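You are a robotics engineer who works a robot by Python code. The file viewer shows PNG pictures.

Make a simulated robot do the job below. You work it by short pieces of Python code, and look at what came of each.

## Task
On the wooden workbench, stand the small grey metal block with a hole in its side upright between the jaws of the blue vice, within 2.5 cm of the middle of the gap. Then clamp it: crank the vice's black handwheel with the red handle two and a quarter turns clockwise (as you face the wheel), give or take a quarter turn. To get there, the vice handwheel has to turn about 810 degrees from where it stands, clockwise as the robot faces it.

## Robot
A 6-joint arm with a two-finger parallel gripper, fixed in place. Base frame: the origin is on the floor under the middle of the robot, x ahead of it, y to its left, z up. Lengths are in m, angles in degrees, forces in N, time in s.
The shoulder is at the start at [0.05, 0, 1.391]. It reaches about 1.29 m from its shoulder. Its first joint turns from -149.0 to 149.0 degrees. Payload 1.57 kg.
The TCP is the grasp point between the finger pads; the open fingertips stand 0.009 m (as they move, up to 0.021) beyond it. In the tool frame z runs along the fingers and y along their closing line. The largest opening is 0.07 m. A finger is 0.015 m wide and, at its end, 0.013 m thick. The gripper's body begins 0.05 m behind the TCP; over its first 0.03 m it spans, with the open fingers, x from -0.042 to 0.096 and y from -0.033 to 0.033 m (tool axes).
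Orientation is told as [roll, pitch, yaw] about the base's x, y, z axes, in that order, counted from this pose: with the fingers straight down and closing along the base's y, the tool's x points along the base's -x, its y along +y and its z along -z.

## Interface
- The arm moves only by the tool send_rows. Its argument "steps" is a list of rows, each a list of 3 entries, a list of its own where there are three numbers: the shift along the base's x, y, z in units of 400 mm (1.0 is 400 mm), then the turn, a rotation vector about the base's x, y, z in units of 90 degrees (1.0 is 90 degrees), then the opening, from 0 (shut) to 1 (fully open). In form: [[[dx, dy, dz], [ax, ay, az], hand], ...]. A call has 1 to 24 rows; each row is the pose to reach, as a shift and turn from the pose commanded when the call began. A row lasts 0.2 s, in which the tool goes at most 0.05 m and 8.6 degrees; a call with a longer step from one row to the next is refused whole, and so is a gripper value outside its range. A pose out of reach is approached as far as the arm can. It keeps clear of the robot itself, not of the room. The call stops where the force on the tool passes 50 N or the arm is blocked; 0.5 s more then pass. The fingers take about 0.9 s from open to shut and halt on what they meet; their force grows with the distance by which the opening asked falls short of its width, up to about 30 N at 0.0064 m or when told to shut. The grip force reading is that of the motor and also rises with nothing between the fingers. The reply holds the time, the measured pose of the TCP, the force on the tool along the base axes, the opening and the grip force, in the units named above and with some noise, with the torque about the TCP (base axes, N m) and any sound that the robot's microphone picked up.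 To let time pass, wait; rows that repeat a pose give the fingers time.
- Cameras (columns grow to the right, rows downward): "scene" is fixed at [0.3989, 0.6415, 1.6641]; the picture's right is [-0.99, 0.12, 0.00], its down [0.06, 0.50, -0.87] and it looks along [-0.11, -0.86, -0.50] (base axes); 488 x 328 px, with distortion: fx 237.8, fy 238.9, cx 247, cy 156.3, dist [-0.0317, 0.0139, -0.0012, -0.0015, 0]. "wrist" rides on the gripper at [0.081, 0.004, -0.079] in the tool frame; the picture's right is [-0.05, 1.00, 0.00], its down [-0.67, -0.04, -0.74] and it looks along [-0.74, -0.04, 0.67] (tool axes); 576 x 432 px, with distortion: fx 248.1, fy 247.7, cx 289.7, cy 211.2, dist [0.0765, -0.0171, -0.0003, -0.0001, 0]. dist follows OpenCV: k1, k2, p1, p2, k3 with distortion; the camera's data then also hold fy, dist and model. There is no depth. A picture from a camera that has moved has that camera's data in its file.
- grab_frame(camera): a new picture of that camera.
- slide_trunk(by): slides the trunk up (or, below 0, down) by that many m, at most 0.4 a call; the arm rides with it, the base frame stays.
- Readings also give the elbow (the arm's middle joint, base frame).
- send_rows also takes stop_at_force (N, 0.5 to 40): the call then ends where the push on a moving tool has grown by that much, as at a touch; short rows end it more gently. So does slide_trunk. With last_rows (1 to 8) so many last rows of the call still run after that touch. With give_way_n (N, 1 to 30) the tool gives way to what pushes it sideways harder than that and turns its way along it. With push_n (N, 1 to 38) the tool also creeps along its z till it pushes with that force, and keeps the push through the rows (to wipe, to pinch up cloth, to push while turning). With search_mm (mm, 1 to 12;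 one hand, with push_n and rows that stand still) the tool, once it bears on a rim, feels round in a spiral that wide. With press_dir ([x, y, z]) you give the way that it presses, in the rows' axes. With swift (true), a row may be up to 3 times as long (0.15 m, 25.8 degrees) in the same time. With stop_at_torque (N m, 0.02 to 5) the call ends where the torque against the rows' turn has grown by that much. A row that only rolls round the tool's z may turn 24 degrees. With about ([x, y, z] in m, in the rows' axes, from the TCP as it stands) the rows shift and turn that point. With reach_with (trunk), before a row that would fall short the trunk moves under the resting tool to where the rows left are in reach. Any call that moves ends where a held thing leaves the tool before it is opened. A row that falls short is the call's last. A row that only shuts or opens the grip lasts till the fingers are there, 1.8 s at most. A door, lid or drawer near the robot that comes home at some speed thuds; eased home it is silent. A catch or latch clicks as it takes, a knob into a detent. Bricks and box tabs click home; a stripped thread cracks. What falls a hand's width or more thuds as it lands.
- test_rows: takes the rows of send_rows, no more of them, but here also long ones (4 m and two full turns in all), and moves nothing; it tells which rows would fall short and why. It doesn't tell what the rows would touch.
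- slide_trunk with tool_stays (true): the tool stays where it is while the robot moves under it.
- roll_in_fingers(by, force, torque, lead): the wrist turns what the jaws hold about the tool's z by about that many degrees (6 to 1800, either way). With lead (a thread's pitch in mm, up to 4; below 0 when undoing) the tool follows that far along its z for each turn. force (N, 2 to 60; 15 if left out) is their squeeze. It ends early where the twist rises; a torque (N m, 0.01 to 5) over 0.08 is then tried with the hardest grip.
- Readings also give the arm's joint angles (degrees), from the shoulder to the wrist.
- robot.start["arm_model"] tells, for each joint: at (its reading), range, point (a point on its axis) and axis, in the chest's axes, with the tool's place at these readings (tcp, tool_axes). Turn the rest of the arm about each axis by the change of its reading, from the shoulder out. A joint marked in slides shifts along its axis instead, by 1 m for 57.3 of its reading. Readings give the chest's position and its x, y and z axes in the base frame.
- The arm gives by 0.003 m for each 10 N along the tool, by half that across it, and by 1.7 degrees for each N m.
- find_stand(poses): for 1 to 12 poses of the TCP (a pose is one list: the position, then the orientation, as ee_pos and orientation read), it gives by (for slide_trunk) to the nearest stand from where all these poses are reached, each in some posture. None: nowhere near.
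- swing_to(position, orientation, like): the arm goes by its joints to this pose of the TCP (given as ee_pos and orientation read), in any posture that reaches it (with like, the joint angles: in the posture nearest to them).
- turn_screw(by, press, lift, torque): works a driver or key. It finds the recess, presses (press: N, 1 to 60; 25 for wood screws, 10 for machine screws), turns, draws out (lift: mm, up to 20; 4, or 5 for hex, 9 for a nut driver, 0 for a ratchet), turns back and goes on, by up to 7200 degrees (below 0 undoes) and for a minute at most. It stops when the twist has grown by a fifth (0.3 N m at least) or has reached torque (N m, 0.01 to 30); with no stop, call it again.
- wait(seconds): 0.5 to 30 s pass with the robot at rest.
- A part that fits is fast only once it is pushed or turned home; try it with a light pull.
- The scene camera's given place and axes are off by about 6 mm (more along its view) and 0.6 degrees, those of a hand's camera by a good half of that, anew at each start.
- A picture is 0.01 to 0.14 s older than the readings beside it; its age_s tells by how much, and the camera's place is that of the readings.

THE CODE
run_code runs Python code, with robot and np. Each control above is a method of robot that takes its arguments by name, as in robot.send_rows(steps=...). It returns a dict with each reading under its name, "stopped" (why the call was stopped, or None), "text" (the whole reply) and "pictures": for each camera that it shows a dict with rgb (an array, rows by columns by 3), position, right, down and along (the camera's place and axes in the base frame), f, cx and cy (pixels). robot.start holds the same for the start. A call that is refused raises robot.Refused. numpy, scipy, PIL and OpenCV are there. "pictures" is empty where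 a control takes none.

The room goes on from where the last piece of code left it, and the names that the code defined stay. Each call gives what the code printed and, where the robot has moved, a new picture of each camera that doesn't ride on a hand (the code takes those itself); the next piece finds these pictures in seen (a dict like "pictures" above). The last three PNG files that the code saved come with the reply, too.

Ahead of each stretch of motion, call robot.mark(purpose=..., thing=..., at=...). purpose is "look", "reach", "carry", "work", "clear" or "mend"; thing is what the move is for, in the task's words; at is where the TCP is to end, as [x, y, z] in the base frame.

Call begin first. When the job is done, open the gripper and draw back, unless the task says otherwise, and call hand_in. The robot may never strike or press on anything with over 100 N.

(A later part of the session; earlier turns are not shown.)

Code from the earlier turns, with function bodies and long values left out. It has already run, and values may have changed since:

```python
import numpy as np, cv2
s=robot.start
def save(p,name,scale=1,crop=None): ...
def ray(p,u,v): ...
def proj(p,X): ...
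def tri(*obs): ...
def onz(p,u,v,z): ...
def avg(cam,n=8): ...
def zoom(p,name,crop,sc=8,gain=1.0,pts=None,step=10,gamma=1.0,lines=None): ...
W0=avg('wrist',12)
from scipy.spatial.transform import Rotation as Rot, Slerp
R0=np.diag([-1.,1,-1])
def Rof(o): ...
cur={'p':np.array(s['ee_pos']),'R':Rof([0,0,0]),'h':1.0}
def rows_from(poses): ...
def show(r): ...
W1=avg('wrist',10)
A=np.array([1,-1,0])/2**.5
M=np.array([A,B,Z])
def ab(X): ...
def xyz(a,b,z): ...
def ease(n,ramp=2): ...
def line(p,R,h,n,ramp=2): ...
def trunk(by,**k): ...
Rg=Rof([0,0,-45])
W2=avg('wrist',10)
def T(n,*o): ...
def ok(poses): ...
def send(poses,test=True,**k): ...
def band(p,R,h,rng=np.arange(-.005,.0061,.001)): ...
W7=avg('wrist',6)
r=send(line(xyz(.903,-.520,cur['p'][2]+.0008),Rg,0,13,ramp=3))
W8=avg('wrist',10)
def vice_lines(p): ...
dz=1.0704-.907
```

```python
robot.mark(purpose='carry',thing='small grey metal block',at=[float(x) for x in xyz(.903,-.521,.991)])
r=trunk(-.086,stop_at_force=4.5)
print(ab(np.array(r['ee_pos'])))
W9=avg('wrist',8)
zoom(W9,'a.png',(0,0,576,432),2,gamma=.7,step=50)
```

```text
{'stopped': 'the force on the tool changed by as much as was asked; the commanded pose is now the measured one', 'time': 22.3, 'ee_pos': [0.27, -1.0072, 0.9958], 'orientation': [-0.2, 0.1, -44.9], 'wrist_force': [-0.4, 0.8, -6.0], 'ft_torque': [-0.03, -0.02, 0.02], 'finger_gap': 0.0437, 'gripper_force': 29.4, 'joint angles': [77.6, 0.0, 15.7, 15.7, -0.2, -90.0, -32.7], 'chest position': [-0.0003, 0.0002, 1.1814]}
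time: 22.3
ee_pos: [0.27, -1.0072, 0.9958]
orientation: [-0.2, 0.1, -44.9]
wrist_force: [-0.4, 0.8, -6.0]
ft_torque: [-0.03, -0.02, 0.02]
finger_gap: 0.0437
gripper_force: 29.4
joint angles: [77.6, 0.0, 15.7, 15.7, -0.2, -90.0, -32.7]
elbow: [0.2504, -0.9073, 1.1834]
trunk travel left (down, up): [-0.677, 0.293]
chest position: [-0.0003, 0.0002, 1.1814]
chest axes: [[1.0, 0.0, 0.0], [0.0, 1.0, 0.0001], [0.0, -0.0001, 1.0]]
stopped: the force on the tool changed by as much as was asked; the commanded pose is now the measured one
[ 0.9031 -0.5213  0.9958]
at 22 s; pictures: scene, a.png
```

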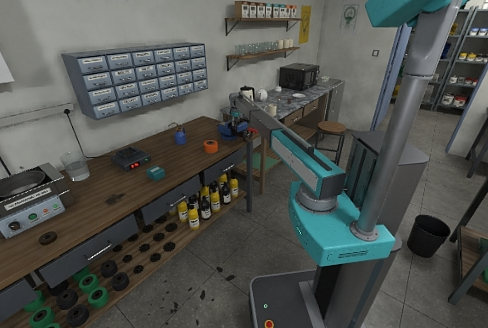

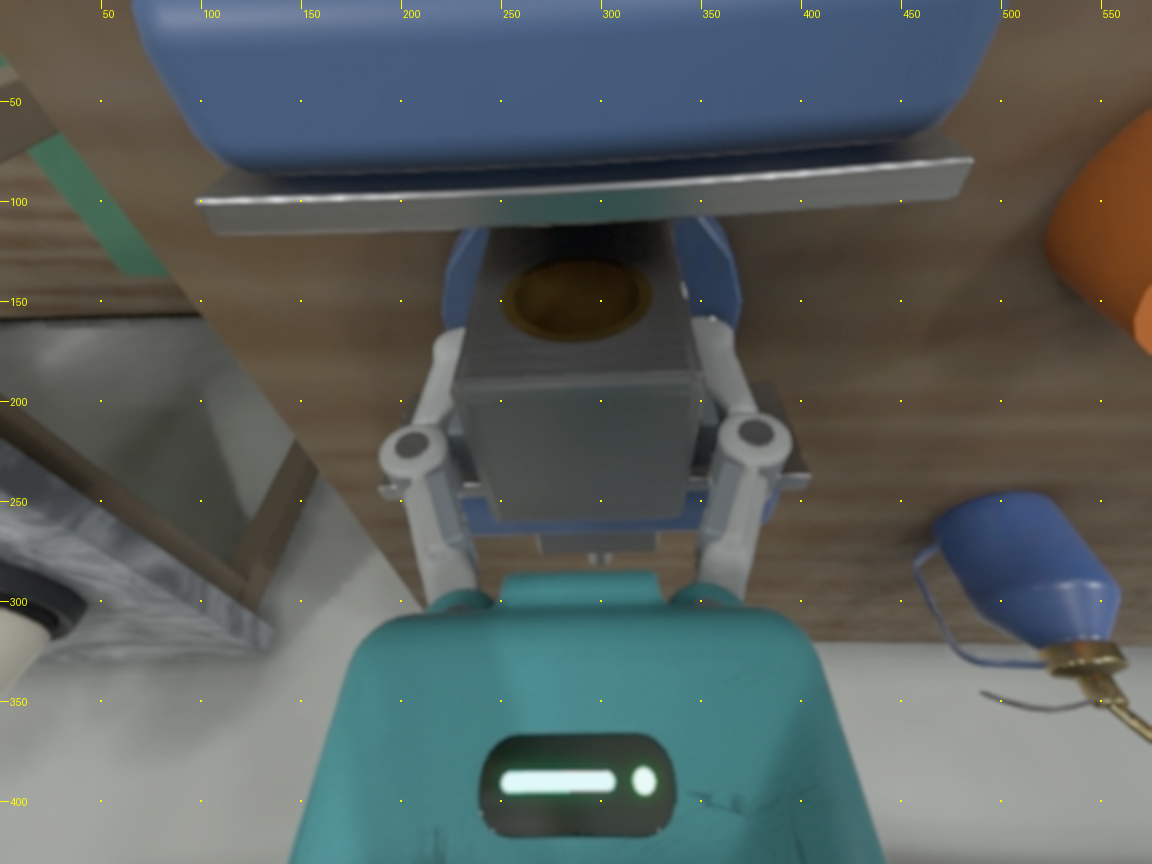

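```python
cur['p']=np.array(r['ee_pos'])
r=trunk(-.003)
print(ab(np.array(r['ee_pos'])))
```

```text
{'stopped': None, 'time': 22.8, 'ee_pos': [0.2696, -1.0062, 0.9952], 'orientation': [-0.2, 0.1, -44.9], 'wrist_force': [-0.4, 0.7, 0.0], 'ft_torque': [0.03, 0.01, -0.03], 'finger_gap': 0.0437, 'gripper_force': 29.5, 'joint angles': [77.6, 0.0, 15.8, 15.8, -0.2, -90.0, -32.7], 'chest position': [-0.0011, 0.0003, 1.1814]}
[ 0.9021 -0.5209  0.9952]
at 23 s; pictures: scene
```

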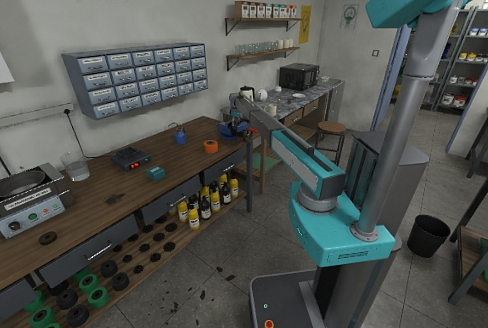

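```python
robot.mark(purpose='clear',thing='small grey metal block',at=[float(x) for x in xyz(.902,-.521,1.037)])
r=send([(cur['p'],cur['R'],.92)],test=False)
r=trunk(.044)
W10=avg('wrist',10)
zoom(W10,'a.png',(0,0,576,432),2,gamma=.7,step=50)
def onplane(p,u,v,i,val):
    o,d=ray(p,u,v);o=ab(o);d=ab(d);return o+d*(val-o[i])/d[i]
print('hub',onplane(W2,105.3,153.7,1,-.5193))
def circ(a_,b_,z_,rad,n=37): return [xyz(a_,b_+rad*np.sin(t),z_+rad*np.cos(t)) for t in np.linspace(0,2*np.pi,n)]
from scipy.optimize import least_squares
rim={0:[(140,125),(144,138),(153,150),(177,162.5),(190,164),(200,161),(204.5,152),(201,141),(172,118.5),(162,115),(150,114),(141.5,118)],
     1:[(84,203),(88.5,219),(100,233),(138,244.5),(89.5,186),(104,177),(125,173),(144,177),(161,185.5),(173,196)],
     2:[(100,140),(120,135.5),(140,134.5),(156,140),(163,150),(161,162),(149,175),(125,187),(100,193),(80,148)]}
Ws=[W0,W1,W2]
def res(x):
    out=[]
    for i,pts in rim.items():
        c=proj(Ws[i],circ(*x,n=1500))
        out+=[np.min(np.linalg.norm(c-q,axis=1)) for q in pts]
    return out
f=least_squares(res,[.785,-.5193,.93,.048],diff_step=1e-4); print(f.x,np.sqrt(np.mean(f.fun**2)))
# handle: silhouette rays lie one radius from its axis
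sil={0:[(180,117),(170,135),(160.5,151),(198.5,125),(188,141),(176.5,158)],1:[(134,196),(121,216),(109.5,233),(160,209),(146,227),(133.5,242)],
     2:[(15,97),(50,135.5),(88,179),(2,137),(30,166),(60,195.5)]}
def res2(x):
    out=[]
    for i,pts in sil.items():
        for q in pts:
            o,d=ray(Ws[i],*q); n=np.cross(d,A); n/=np.linalg.norm(n); out.append(abs(n@(xyz(.75,x[0],x[1])-o))-x[2])
    return out
f2=least_squares(res2,[-.519,.976,.011]); print(f2.x,f2.fun)
for i,nm,cr in[(1,'b.png',(65,155,195,265)),(2,'c.png',(0,80,190,225))]:
    zoom(Ws[i],nm,cr,6,gamma=.65,lines=[proj(Ws[i],circ(*f.x)),proj(Ws[i],circ(.704,*f2.x)),proj(Ws[i],circ(.779,*f2.x))])
```

```text
time: 24.8
ee_pos: [0.2692, -1.0075, 0.9938]
orientation: [-0.2, 0.2, -44.9]
wrist_force: [-1.0, 0.6, -1.0]
mean force: [0.14, 0.1, -1.17]
ft_torque: [-0.01, 0.0, 0.0]
finger_gap: 0.065
gripper_force: 0.1
joint angles: [77.6, 0.0, 15.8, 15.8, -0.3, -90.0, -32.7]
elbow: [0.2503, -0.9091, 1.1809]
joints allow a turn about the tool's z of: [200.0, -140.0]
trunk travel left (down, up): [-0.676, 0.294]
chest position: [-0.001, 0.0001, 1.1814]
chest axes: [[1.0, 0.0, 0.0], [0.0, 1.0, 0.0001], [0.0, -0.0001, 1.0]]
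{'stopped': None, 'time': 25.9, 'ee_pos': [0.2702, -1.0071, 1.0396], 'orientation': [-0.2, 0.2, -44.9], 'wrist_force': [-0.4, -0.4, 0.9], 'ft_torque': [0.01, 0.01, 0.0], 'finger_gap': 0.065, 'gripper_force': 0.1, 'joint angles': [77.6, 0.0, 15.8, 15.8, -0.3, -90.0, -32.7], 'chest position': [-0.0, -0.0002, 1.2237]}
hub [ 0.7791 -0.5193  0.9258]
[ 0.7886 -0.5196  0.9249  0.0498] 0.7033943257705045
[-0.5188  0.9755  0.0111] [ 0.0001 -0.0008 -0.0012 -0.0001  0.0003  0.0006  0.0007  0.0007  0.001  -0.0001  0.0001 -0.0003 -0.0003  0.0001 -0.0003 -0.0011 -0.      0.0006]
at 26 s; pictures: scene, a.png, b.png, c.png
```

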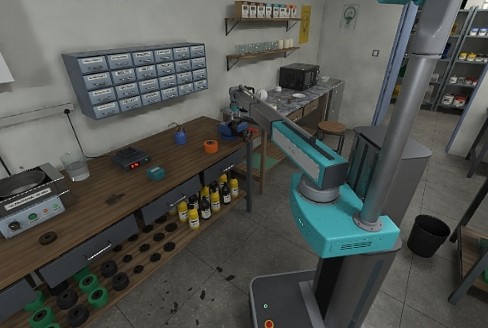

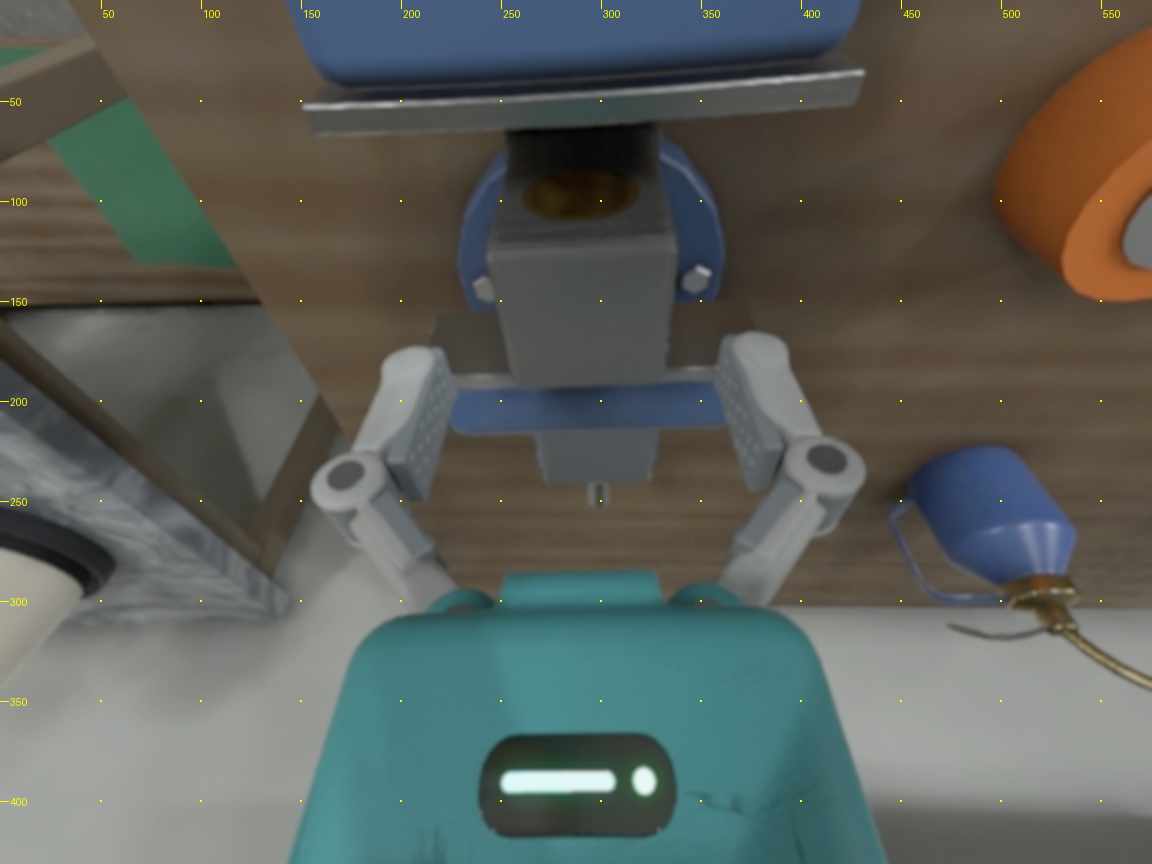

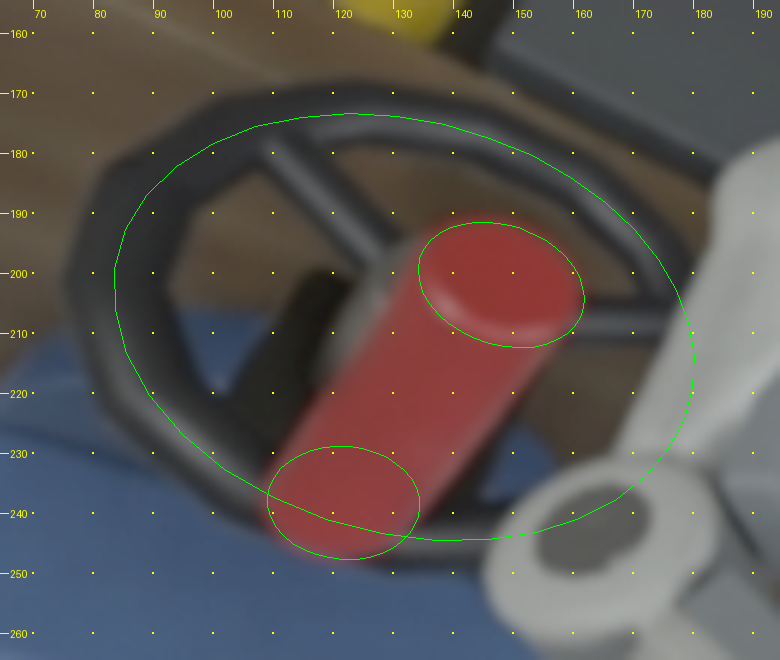

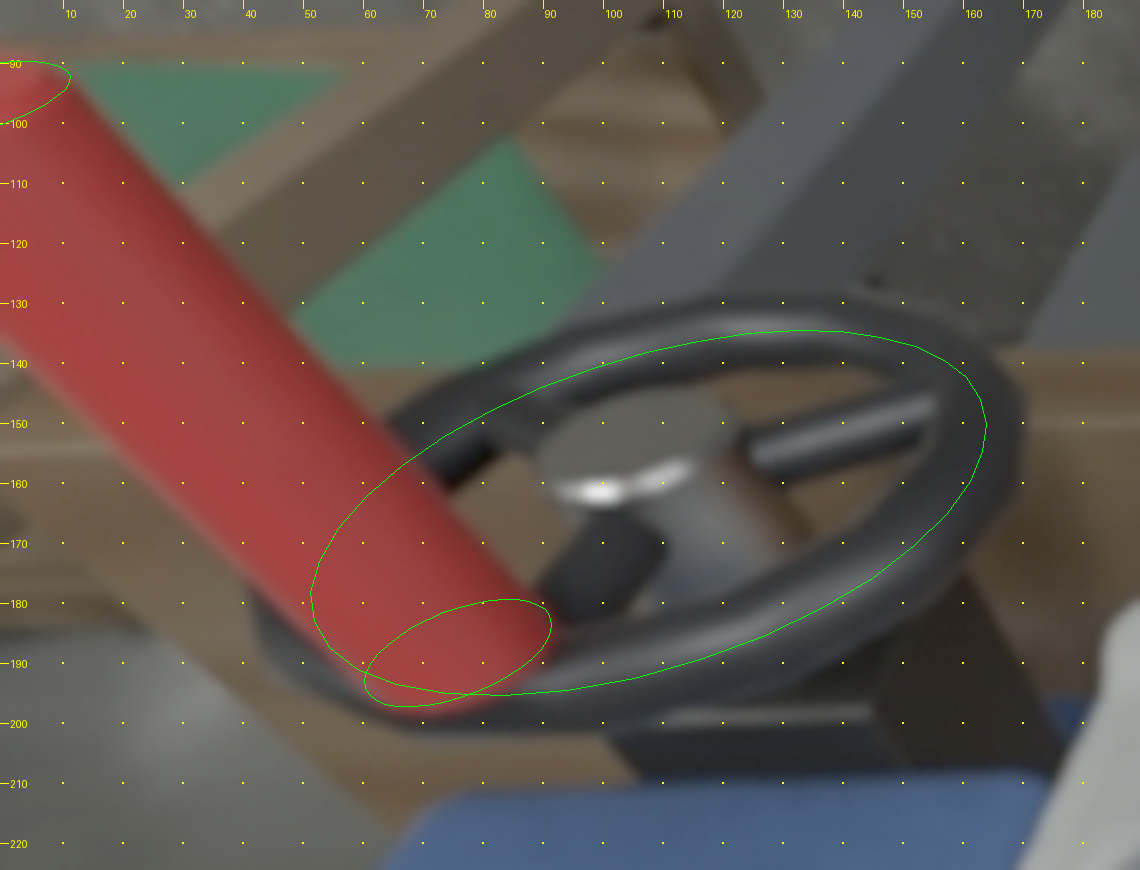

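```python
L=.186; PSI=18.
def tool(phi,psi=PSI):
    ph,ps=np.radians([phi,psi]); u=np.array([0,-np.cos(ph),-np.sin(ph)]); e=np.array([1.,0,0])
    z=np.cos(ps)*u+np.sin(ps)*e; x=-np.cos(ps)*e+np.sin(ps)*u
    return Rot.from_matrix(M.T@np.array([x,np.cross(z,x),z]).T@R0.T)
def tz(R): return R.apply([0,0,-1.])
# pad extent in tool axes
for q in[(213,177),(222.5,200),(205.5,255),(194,236)]:
    o,d=ray(W0,*q); o=R0@(o-np.array(s['ee_pos'])); d=R0@d; print('pad',o+d*(-.0348-o[1])/d[1])
cur['p']=np.array(r['ee_pos']); cur['R']=Rof([-.2,.1,-44.9])
print(band(xyz(.8,-.45,cur['p'][2]),Rg,.9))
H=.995; BC,ZC,RAD=-.5193,.9253,.050
phi0=np.degrees(np.arcsin((H-ZC-RAD)/(L*np.cos(np.radians(PSI))))); Rh=tool(phi0); print(phi0,Rh.as_euler('xyz',degrees=True))
def wline(W,R,h,n,ramp=2):
    W_0=cur['p']-L*tz(cur['R']); sl=Slerp([0,1],Rot.concatenate([cur['R'],R])); out=[]
    for t in ease(n,ramp):
        t=min(t,1); Rt=sl(t); out.append((W_0+(W-W_0)*t+L*tz(Rt),Rt,cur['h']+(h-cur['h'])*t))
    return out
Wpre=xyz(.738,BC+.05,ZC+RAD)-L*tz(Rh); Wpre[2]=cur['p'][2]+L
P=wline(Wpre,Rh,.8,14,3)
print(robot.test_rows(steps=rows_from(P))['text']); print([ab(p[0]).round(3) for p in P])
def band2(P,rng=np.arange(-.005,.0061,.001)):
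    return [round(float(dz*1000),1) for dz in rng if ok([(p+[0,0,dz*(i+1)/len(P)],R,h) for i,(p,R,h) in enumerate(P)])]
print(band2(P))
```

```text
pad [ 0.0066 -0.0348  0.0105]
pad [-0.0098 -0.0348  0.0116]
pad [-0.0071 -0.0348 -0.0232]
pad [ 0.0068 -0.0348 -0.0235]
[-2.0, -1.0, 0.0, 1.0, 2.0]
6.393981720305343 [-83.9166  -1.9721 -27.1048]
every row is in reach
[array([ 0.899, -0.522,  1.04 ]), array([ 0.891, -0.524,  1.041]), array([ 0.88 , -0.526,  1.043]), array([ 0.865, -0.529,  1.05 ]), array([ 0.85 , -0.531,  1.06 ]), array([ 0.835, -0.53 ,  1.072]), array([ 0.821, -0.528,  1.088]), array([ 0.806, -0.524,  1.105]), array([ 0.792, -0.517,  1.125]), array([ 0.777, -0.507,  1.147]), array([ 0.762, -0.494,  1.17 ]), array([ 0.75 , -0.483,  1.188]), array([ 0.742, -0.474,  1.2  ]), array([ 0.738, -0.469,  1.206])]
[-4.0, -3.0, -2.0, -1.0, 0.0, 1.0, 2.0]
at 26 s; pictures: scene
```

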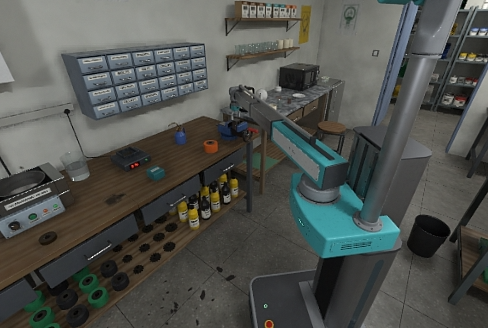

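```python
robot.mark(purpose='reach',thing='red handle of the vice handwheel',at=[float(x) for x in xyz(.738,BC+.003,ZC+RAD)])
Wpre[2]-=.0007
r=send(wline(Wpre,Rh,.8,14,3))
print(ab(np.array(r['ee_pos'])),ab(cur['p']))
by=ZC+RAD-r['ee_pos'][2]; print(by)
r=trunk(by)
print(ab(np.array(r['ee_pos'])),ab(cur['p']))
W11=avg('wrist',10)
def wheel_lines(p,th=0,da=0):
    hb,hz=BC-RAD*np.sin(np.radians(th)),ZC+RAD*np.cos(np.radians(th))
    return [proj(p,circ(.7886+da,BC,ZC,RAD)),proj(p,circ(.779+da,BC,ZC,.015)),proj(p,circ(.704+da,hb,hz,.011)),proj(p,circ(.779+da,hb,hz,.011))]
zoom(W11,'a.png',(0,0,576,432),2,gamma=.7,step=50,lines=wheel_lines(W11))
```

```text
time: 29.2
ee_pos: [0.1918, -0.8526, 1.205]
orientation: [-83.9, -1.8, -26.8]
wrist_force: [0.2, 0.4, -0.6]
ft_torque: [0.04, -0.01, -0.02]
finger_gap: 0.0557
gripper_force: 0.2
joint angles: [71.9, 0.0, 7.0, 7.0, -81.4, -45.1, -4.2]
elbow: [0.2432, -0.591, 1.2216]
joints allow a turn about the tool's z of: [170.0, -160.0]
trunk travel left (down, up): [-0.72, 0.25]
chest position: [0.0001, -0.0002, 1.2238]
chest axes: [[1.0, 0.0, -0.0001], [0.0, 1.0, 0.0001], [0.0001, -0.0001, 1.0]]
[ 0.7385 -0.4673  1.205 ] [ 0.738  -0.4693  1.2052]
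-0.22970000000000002
{'stopped': None, 'time': 32.2, 'ee_pos': [0.1904, -0.8528, 0.9752], 'orientation': [-83.9, -1.9, -26.9], 'wrist_force': [1.1, 0.5, -0.5], 'ft_torque': [-0.01, 0.03, -0.01], 'finger_gap': 0.0557, 'gripper_force': 0.0, 'joint angles': [71.9, 0.0, 7.0, 7.0, -81.4, -45.1, -4.2], 'chest position': [-0.0009, -0.0003, 0.9953]}
[ 0.7377 -0.4684  0.9752] [ 0.738  -0.4693  0.9755]
at 32 s; pictures: scene, a.png
```

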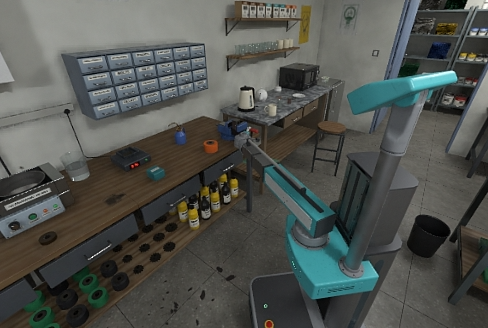

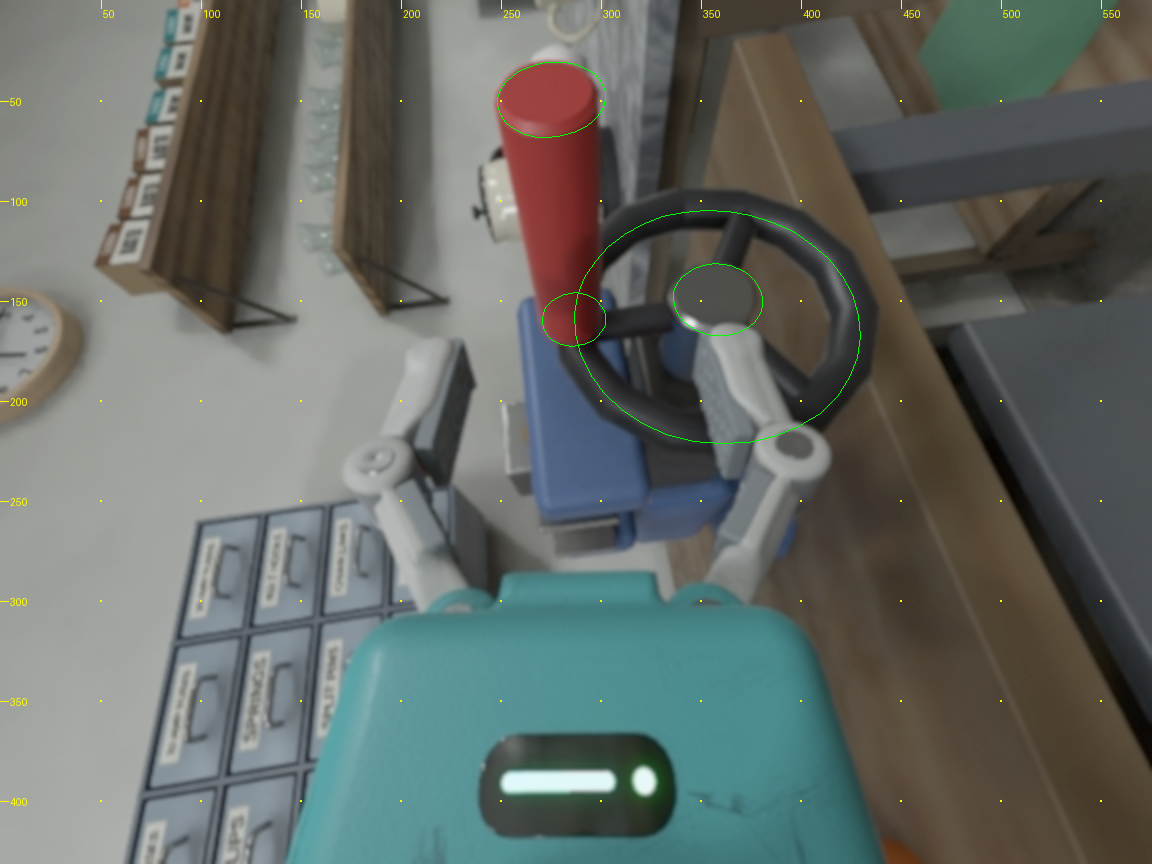

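```python
ZC=.9256
Hc=(cur['p']-L*tz(cur['R']))[2]; D=.003; A0=.738
def cpose(th,a_,h,bc=None,zc=None,rad=None):
    bc=BC if bc is None else bc; zc=ZC if zc is None else zc; rad=RAD if rad is None else rad
    t=np.radians(th); hb,hz=bc-rad*np.sin(t),zc+rad*np.cos(t)
    R=tool(np.degrees(np.arcsin((Hc-hz)/((L+D)*np.cos(np.radians(PSI))))))
    return xyz(a_,hb,hz)-D*tz(R),R,h
print(Hc,robot.test_rows(steps=rows_from([cpose(t,A0+.025*t/360,.8) for t in range(0,360,15)]))['text'])
print([round(dz*1000,1) for dz in np.arange(-.004,.0041,.001) if ok([(p+[0,0,dz],R,h) for p,R,h in [cpose(t,A0+.025*t/360,.8) for t in range(0,360,30)]])])
p,R,_=cpose(0,A0,.8); HG=.25
r=send(wline(p-L*tz(R),R,.6,4,1)+[(p,R,HG)])
print(ab(np.array(r['ee_pos'])),ab(cur['p']),ab(np.array(r['wrist_force'])))
W12=avg('wrist',10)
zoom(W12,'a.png',(0,0,576,432),2,gamma=.7,step=50,lines=wheel_lines(W12))
```

```text
0.9952000000000001 every row is in reach
[np.float64(-2.0), np.float64(-1.0), np.float64(0.0), np.float64(1.0), np.float64(2.0)]
time: 34.7
ee_pos: [0.1571, -0.8844, 0.9762]
orientation: [-83.8, -1.9, -26.8]
wrist_force: [0.2, -0.5, 2.8]
ft_torque: [-0.18, 0.07, 0.01]
finger_gap: 0.0213
gripper_force: 18.2
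joint angles: [75.2, 0.0, 7.6, 7.6, -80.7, -41.9, -5.1]
elbow: [0.2129, -0.621, 0.9966]
joints allow a turn about the tool's z of: [170.0, -160.0]
trunk travel left (down, up): [-0.49, 0.48]
chest position: [-0.001, -0.0002, 0.9954]
chest axes: [[1.0, 0.0, 0.0001], [0.0, 1.0, -0.0002], [-0.0001, 0.0002, 1.0]]
[ 0.7365 -0.5143  0.9762] [ 0.7371 -0.5165  0.9759] [ 0.495  -0.2121  2.8   ]
at 35 s; pictures: scene, a.png
```

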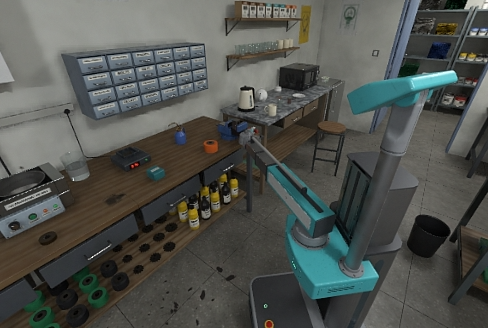

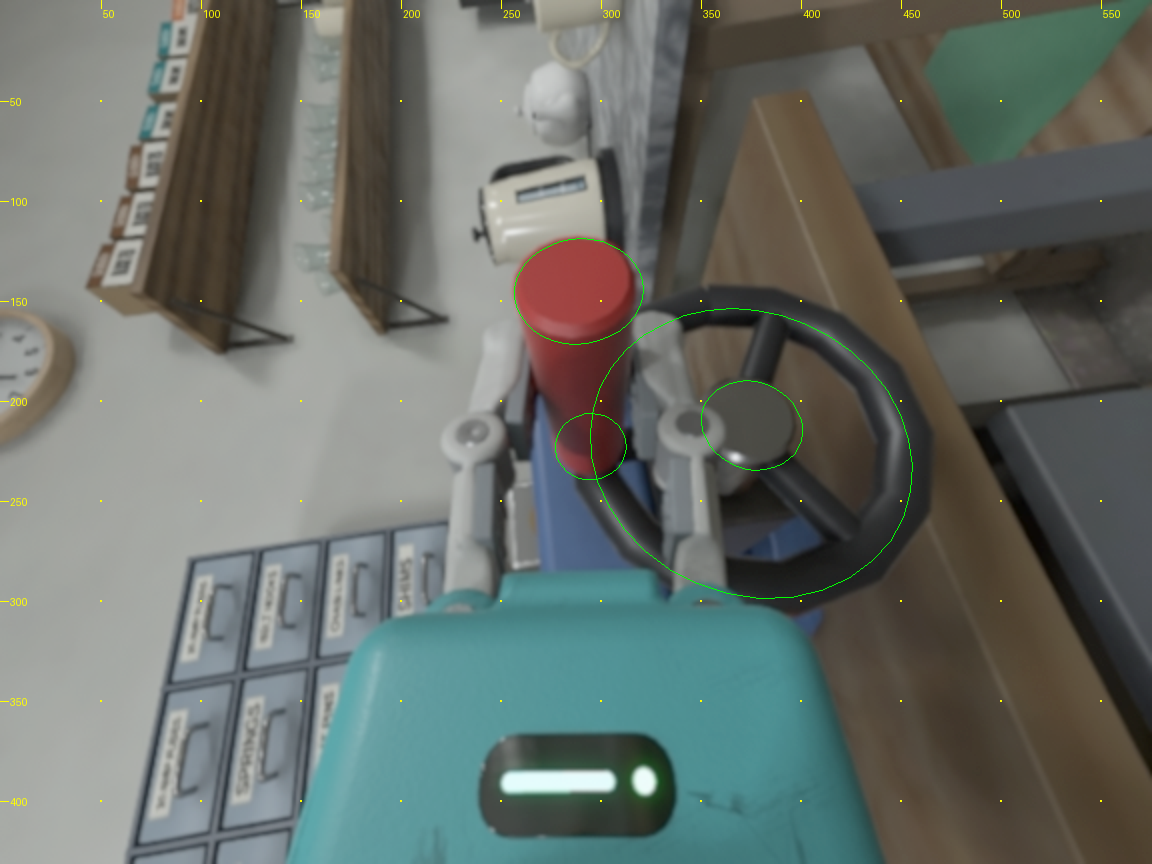

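```python
robot.mark(purpose='work',thing='vice handwheel with the red handle',at=[float(x) for x in cpose(810,A0+.024,HG)[0]])
ZC=.9262
state={'th':0.,'a':A0}
def crank(th1,a1,n,ramp=1,**k):
    P=[cpose(state['th']+(th1-state['th'])*t,state['a']+(a1-state['a'])*t,HG) for t in ease(n,ramp)]
    r=send(P,**k); state.update(th=th1,a=a1); return r
def meanF(n=10):
    return None
def report(r,name='a.png',da=0):
    print('tcp',ab(np.array(r['ee_pos'])),'cmd',ab(cur['p']),'F',ab(np.array(r['wrist_force'])),'T',ab(np.array(r['ft_torque'])))
    W=avg('wrist',10); zoom(W,name,(0,0,576,432),2,gamma=.7,step=50,lines=wheel_lines(W,state['th'],da)); return W
r=crank(90,A0+.0015,8)
W13=report(r)
```

```text
time: 36.8
ee_pos: [0.1231, -0.9226, 0.9491]
orientation: [-75.5, -4.9, -27.7]
wrist_force: [-1.4, -1.8, 6.3]
ft_torque: [0.08, -0.08, 0.0]
finger_gap: 0.0204
gripper_force: 14.7
joint angles: [78.6, 0.0, 8.5, 8.5, -67.0, -40.1, -13.0]
elbow: [0.1822, -0.6619, 0.9963]
joints allow a turn about the tool's z of: [180.0, -160.0]
trunk travel left (down, up): [-0.491, 0.479]
chest position: [-0.0011, 0.0, 0.9953]
chest axes: [[1.0, 0.0, 0.0002], [0.0, 1.0, -0.0003], [-0.0002, 0.0003, 1.0]]
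stopped in row 6: the held thing left the tool; the commanded pose is now the measured one
Traceback (most recent call last):
  File "code27", line 12, in <module>
    r=crank(90,A0+.0015,8)
  File "code27", line 6, in crank
    r=send(P,**k); state.update(th=th1,a=a1); return r
  File "code16", line 10, in send
    raise RuntimeError('stopped or short')
RuntimeError: stopped or short
at 37 s; pictures: scene
```

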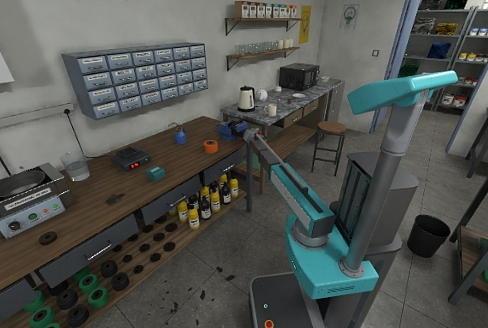

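```python
print(ab(np.array(r['ee_pos'])),ab(np.array(r['wrist_force'])))
q=ab(np.array(r['ee_pos'])+D*tz(Rof(r['orientation']))); th=np.degrees(np.arctan2(BC-q[1],q[2]-ZC)); print(th,np.hypot(BC-q[1],q[2]-ZC))
W13=avg('wrist',10); zoom(W13,'a.png',(0,0,576,432),2,gamma=.7,step=50,lines=wheel_lines(W13,th))
zoom(W13,'b.png',(200,100,440,330),5,gamma=.6)
zoom(W12,'c.png',(200,100,440,330),5,gamma=.6)
```

```text
[ 0.7394 -0.5653  0.9491] [ 0.2828 -2.2627  6.3   ]
65.57919214148504 0.053579397321303374
at 37 s; pictures: a.png, b.png, c.png
```

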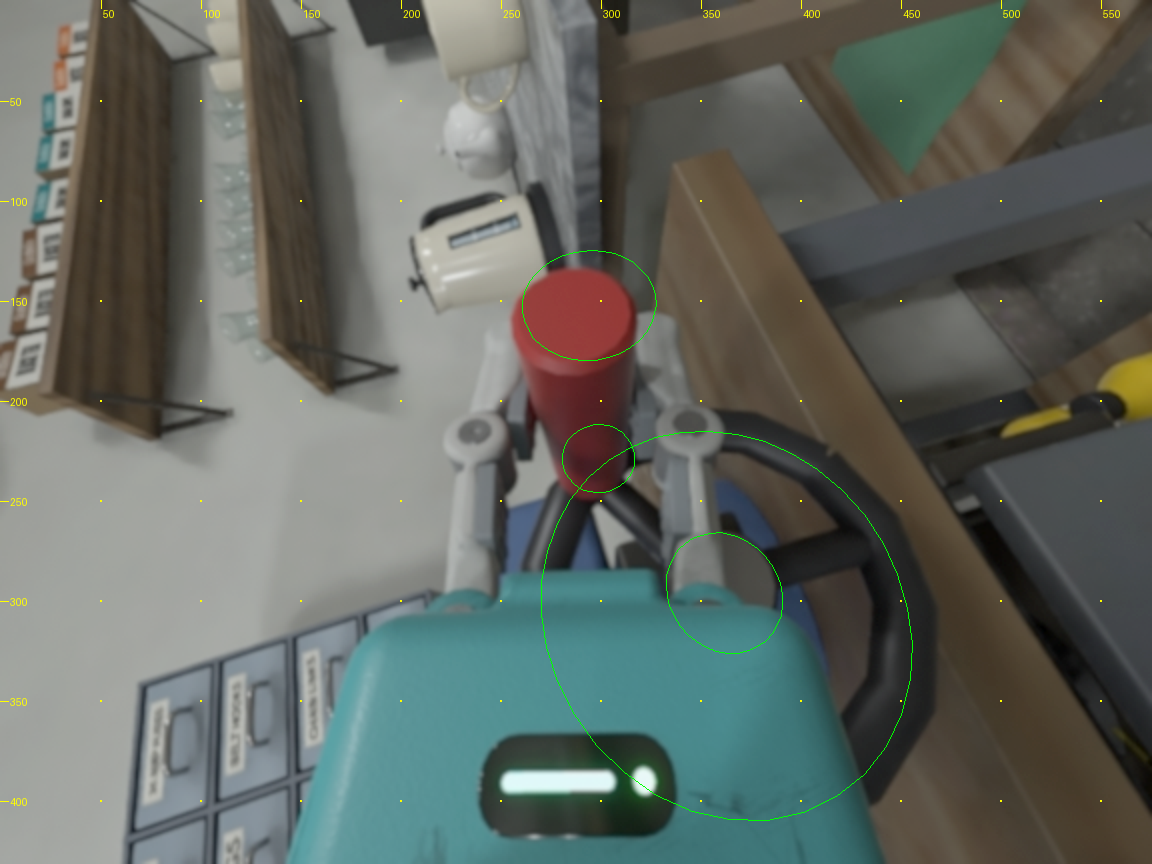

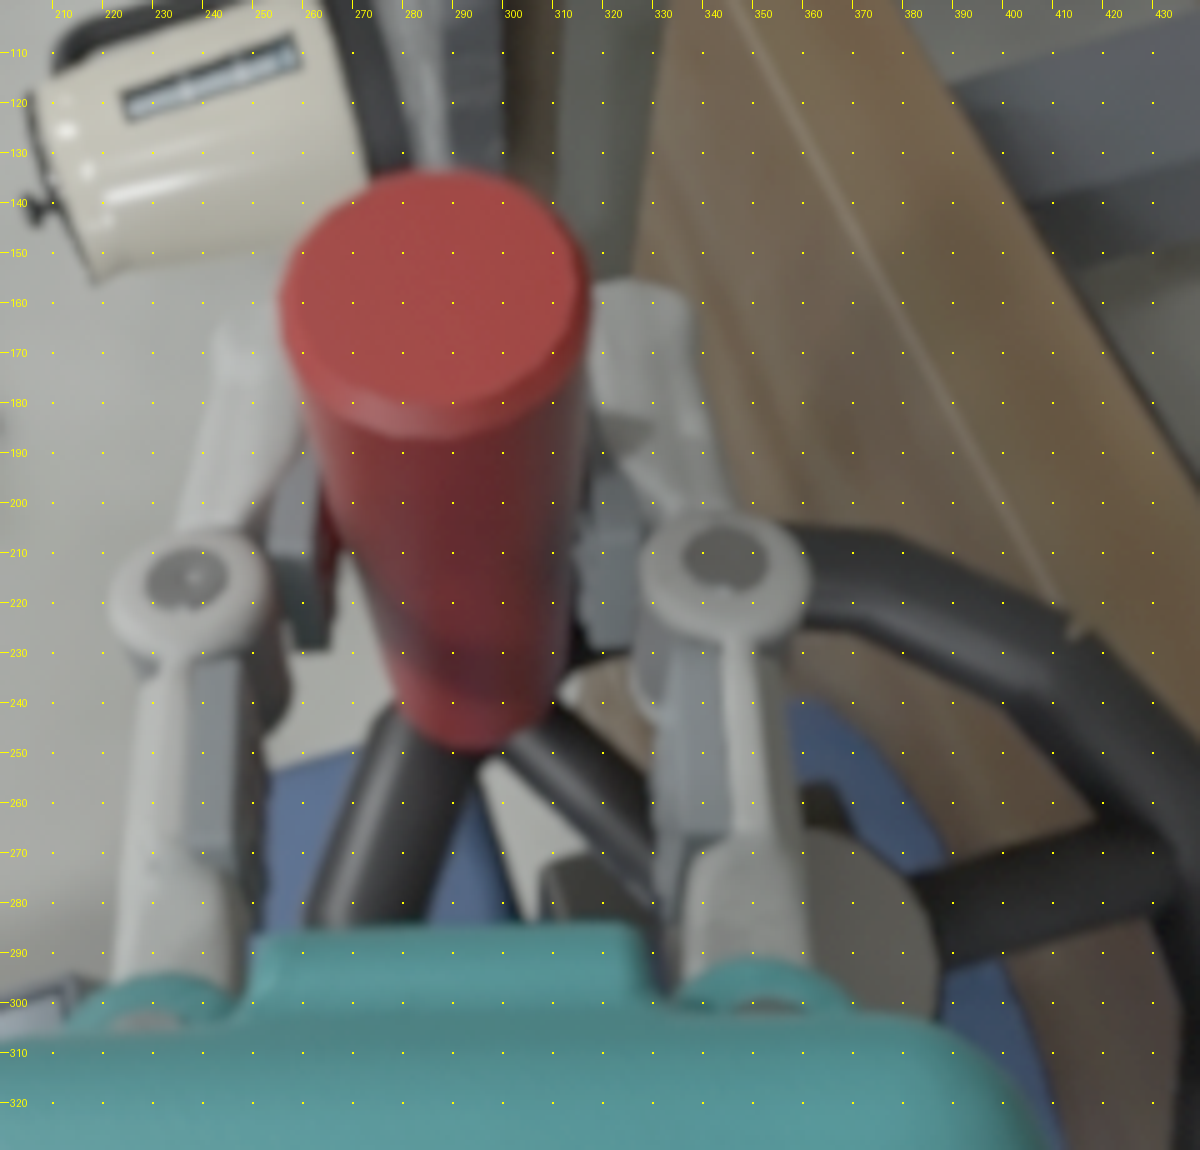

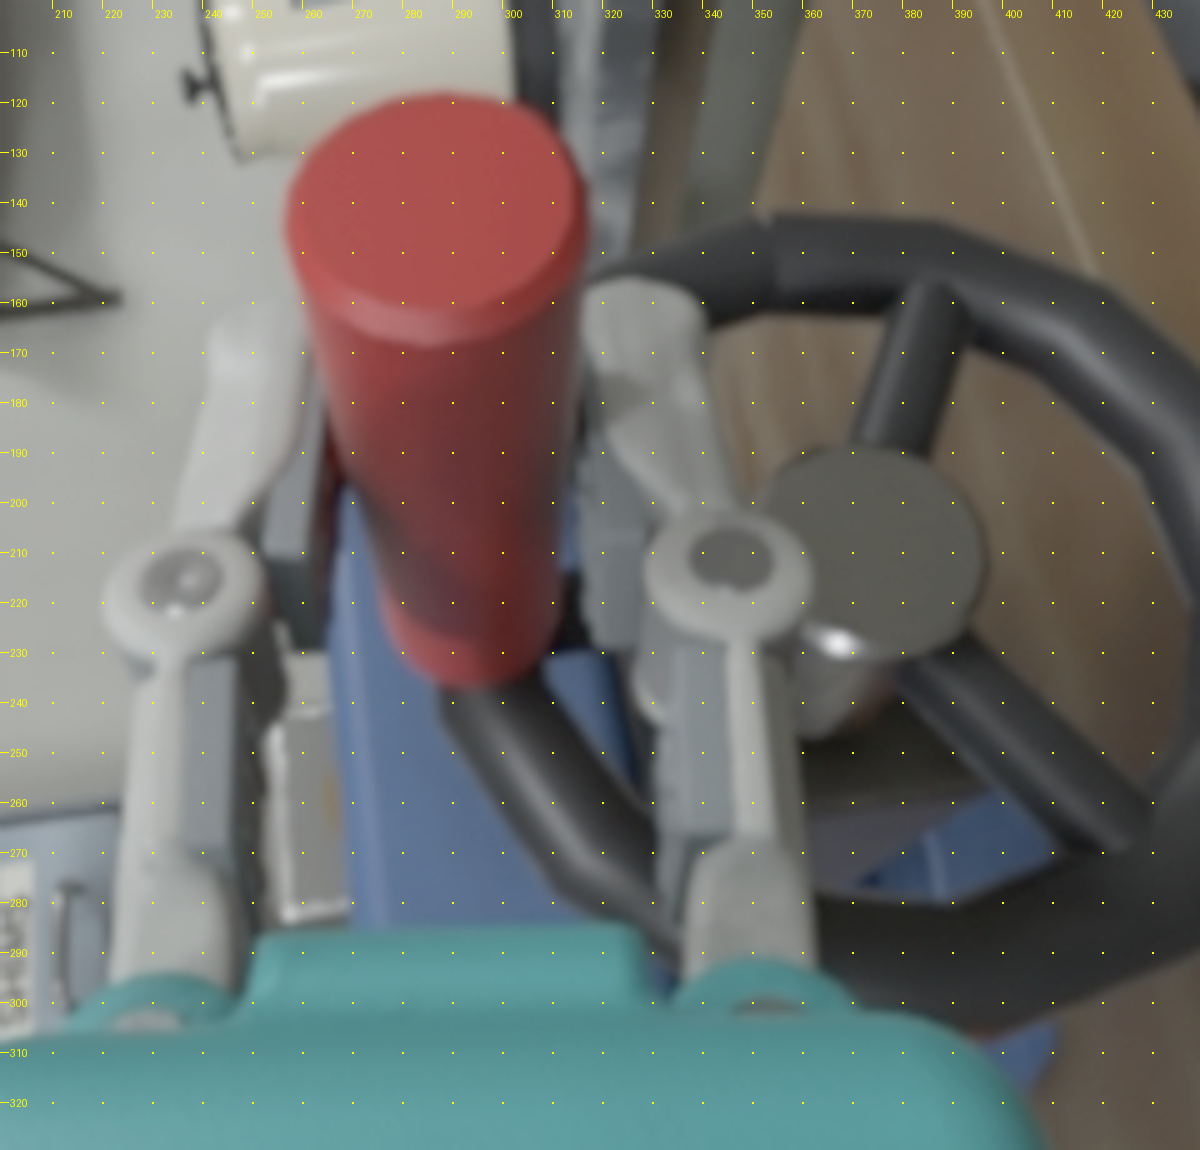

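```python
print(ab(cur['p']),(cur['p']-L*tz(cur['R']))[2],Hc)
state.update(th=64.,a=.7395); HG=.19
def plan(th1,a1,n,ramp=1): return [cpose(state['th']+(th1-state['th'])*t,state['a']+(a1-state['a'])*t,HG) for t in ease(n,ramp)]
def band3(P): return [round(float(dz*1000),1) for dz in np.arange(-.005,.0051,.001) if ok([(p+[0,0,dz],R,h) for p,R,h in P])]
g=band3(plan(180,.741,10)); print(g)
cur['p'][2]-=np.mean(g)/1000
r=crank(180,.741,10)
W14=report(r)
```

```text
[ 0.7394 -0.5653  0.9491] 0.995500478709782 0.9952000000000001
[-2.0, -1.0, 0.0, 1.0, 2.0, 3.0]
time: 39.0
ee_pos: [0.155, -0.8918, 0.8771]
orientation: [-49.7, -11.7, -31.6]
wrist_force: [-6.1, -6.8, 1.9]
ft_torque: [0.07, -0.18, -0.01]
finger_gap: 0.0207
gripper_force: 29.5
joint angles: [78.1, 0.0, 8.4, 8.4, -34.2, -50.0, -28.3]
elbow: [0.1919, -0.6607, 0.9979]
joints allow a turn about the tool's z of: [200.0, -140.0]
trunk travel left (down, up): [-0.491, 0.479]
chest position: [-0.0014, -0.0006, 0.9954]
chest axes: [[1.0, 0.0, 0.0005], [0.0, 1.0, 0.0003], [-0.0005, -0.0003, 1.0]]
tcp [ 0.7402 -0.521   0.8771] cmd [ 0.7401 -0.5172  0.8781] F [ 0.495  -9.1217  1.9   ] T [ 0.1768 -0.0778 -0.01  ]
at 39 s; pictures: scene, a.png
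```

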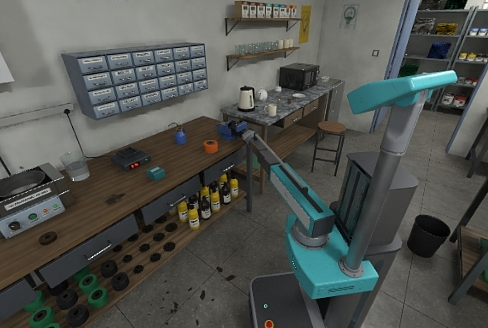

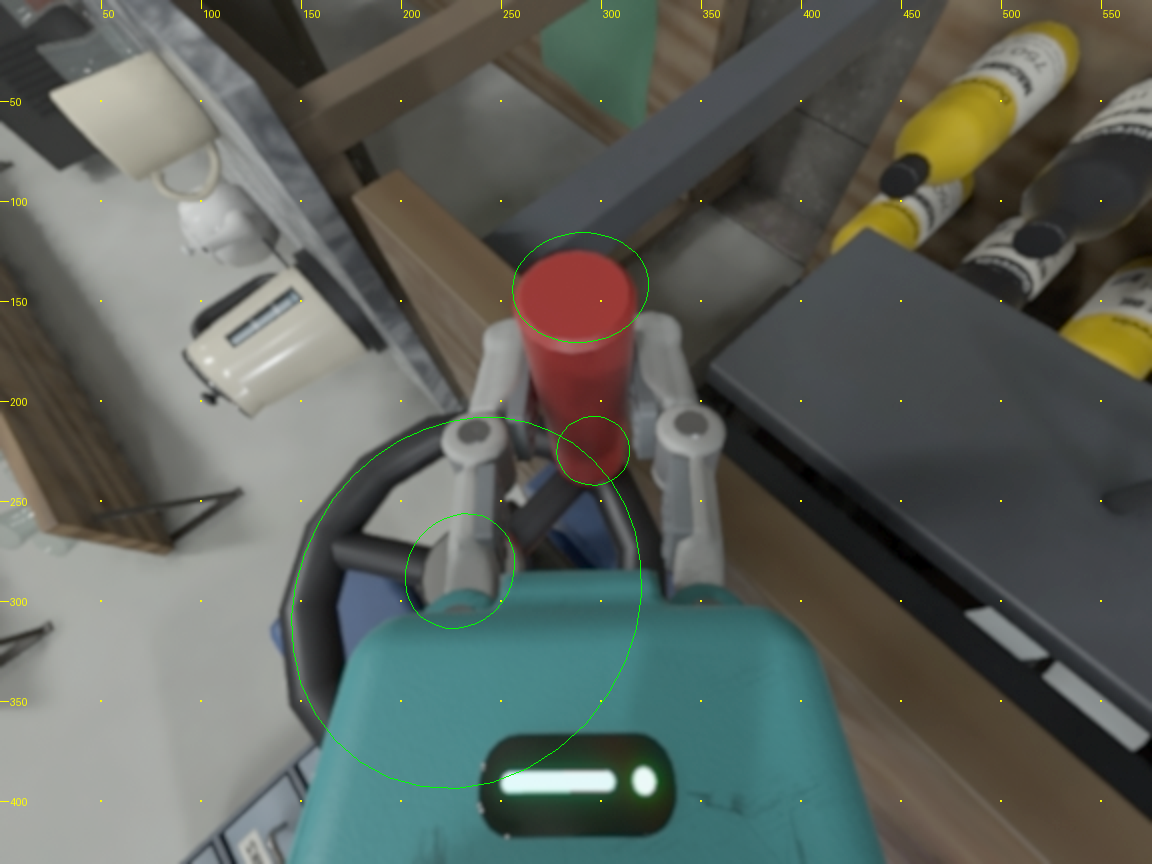

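```python
def red_contour(p):
    a=cv2.resize(p['rgb'].astype(np.float32),None,fx=4,fy=4,interpolation=cv2.INTER_CUBIC)
    m=((a[...,0]-a[...,1])>0.36*a[...,0]+3).astype(np.uint8); m[:,:900]=0; m[:,1450:]=0
    c=max(cv2.findContours(m,cv2.RETR_EXTERNAL,cv2.CHAIN_APPROX_NONE)[0],key=cv2.contourArea)[:,0]
    return (c[::6]+.5)/4-.5
def fit_handle(p,th,da,rad=.0106):
    c=red_contour(p); t=np.radians(th)
    def rs(x):
        pts=np.vstack([proj(p,circ(x[0]+aa,x[1],x[2],rr,n=49)) for aa,rr in[(0,rad-.001),(.002,rad),(.074,rad)]])
        hull=cv2.convexHull((pts*100).astype(np.float32))
        return [cv2.pointPolygonTest(hull,(float(u*100),float(v*100)),True)/100 for u,v in c]
    f=least_squares(rs,[.704+da,BC-RAD*np.sin(t),ZC+RAD*np.cos(t)],diff_step=1e-4,loss='soft_l1',f_scale=.5)
    x=f.x; print('handle end',x,'angle',np.degrees(np.arctan2(BC-x[1],x[2]-ZC)).round(1),'rad',np.hypot(BC-x[1],x[2]-ZC).round(4),'res',np.median(abs(f.fun)).round(2)); return x
for p,t,d in[(W11,0,0),(W12,0,0),(W13,63,.002),(W14,180,.005)]: fit_handle(p,t,d)
```

```text
handle end [ 0.7034 -0.52    0.9762] angle 0.8 rad 0.05 res 0.55
handle end [ 0.704  -0.5213  0.9762] angle 2.3 rad 0.0501 res 1.36
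handle end [ 0.7054 -0.565   0.9498] angle 62.7 rad 0.0514 res 1.32
handle end [ 0.7059 -0.5201  0.8773] angle 179.1 rad 0.049 res 0.94
at 39 s; pictures: none, as the robot has not moved
```

```python
zoom(W14,'a.png',(125,110,345,380),4,gamma=.6,lines=[proj(W14,circ(.7886+d,BC,ZC,RAD)) for d in(0,.0056)])
zoom(W14,'b.png',(240,105,340,205),10,gamma=.7,step=5)
zoom(W12,'c.png',(240,105,340,205),10,gamma=.7,step=5)
```

```text
at 39 s; pictures: a.png, b.png, c.png
```

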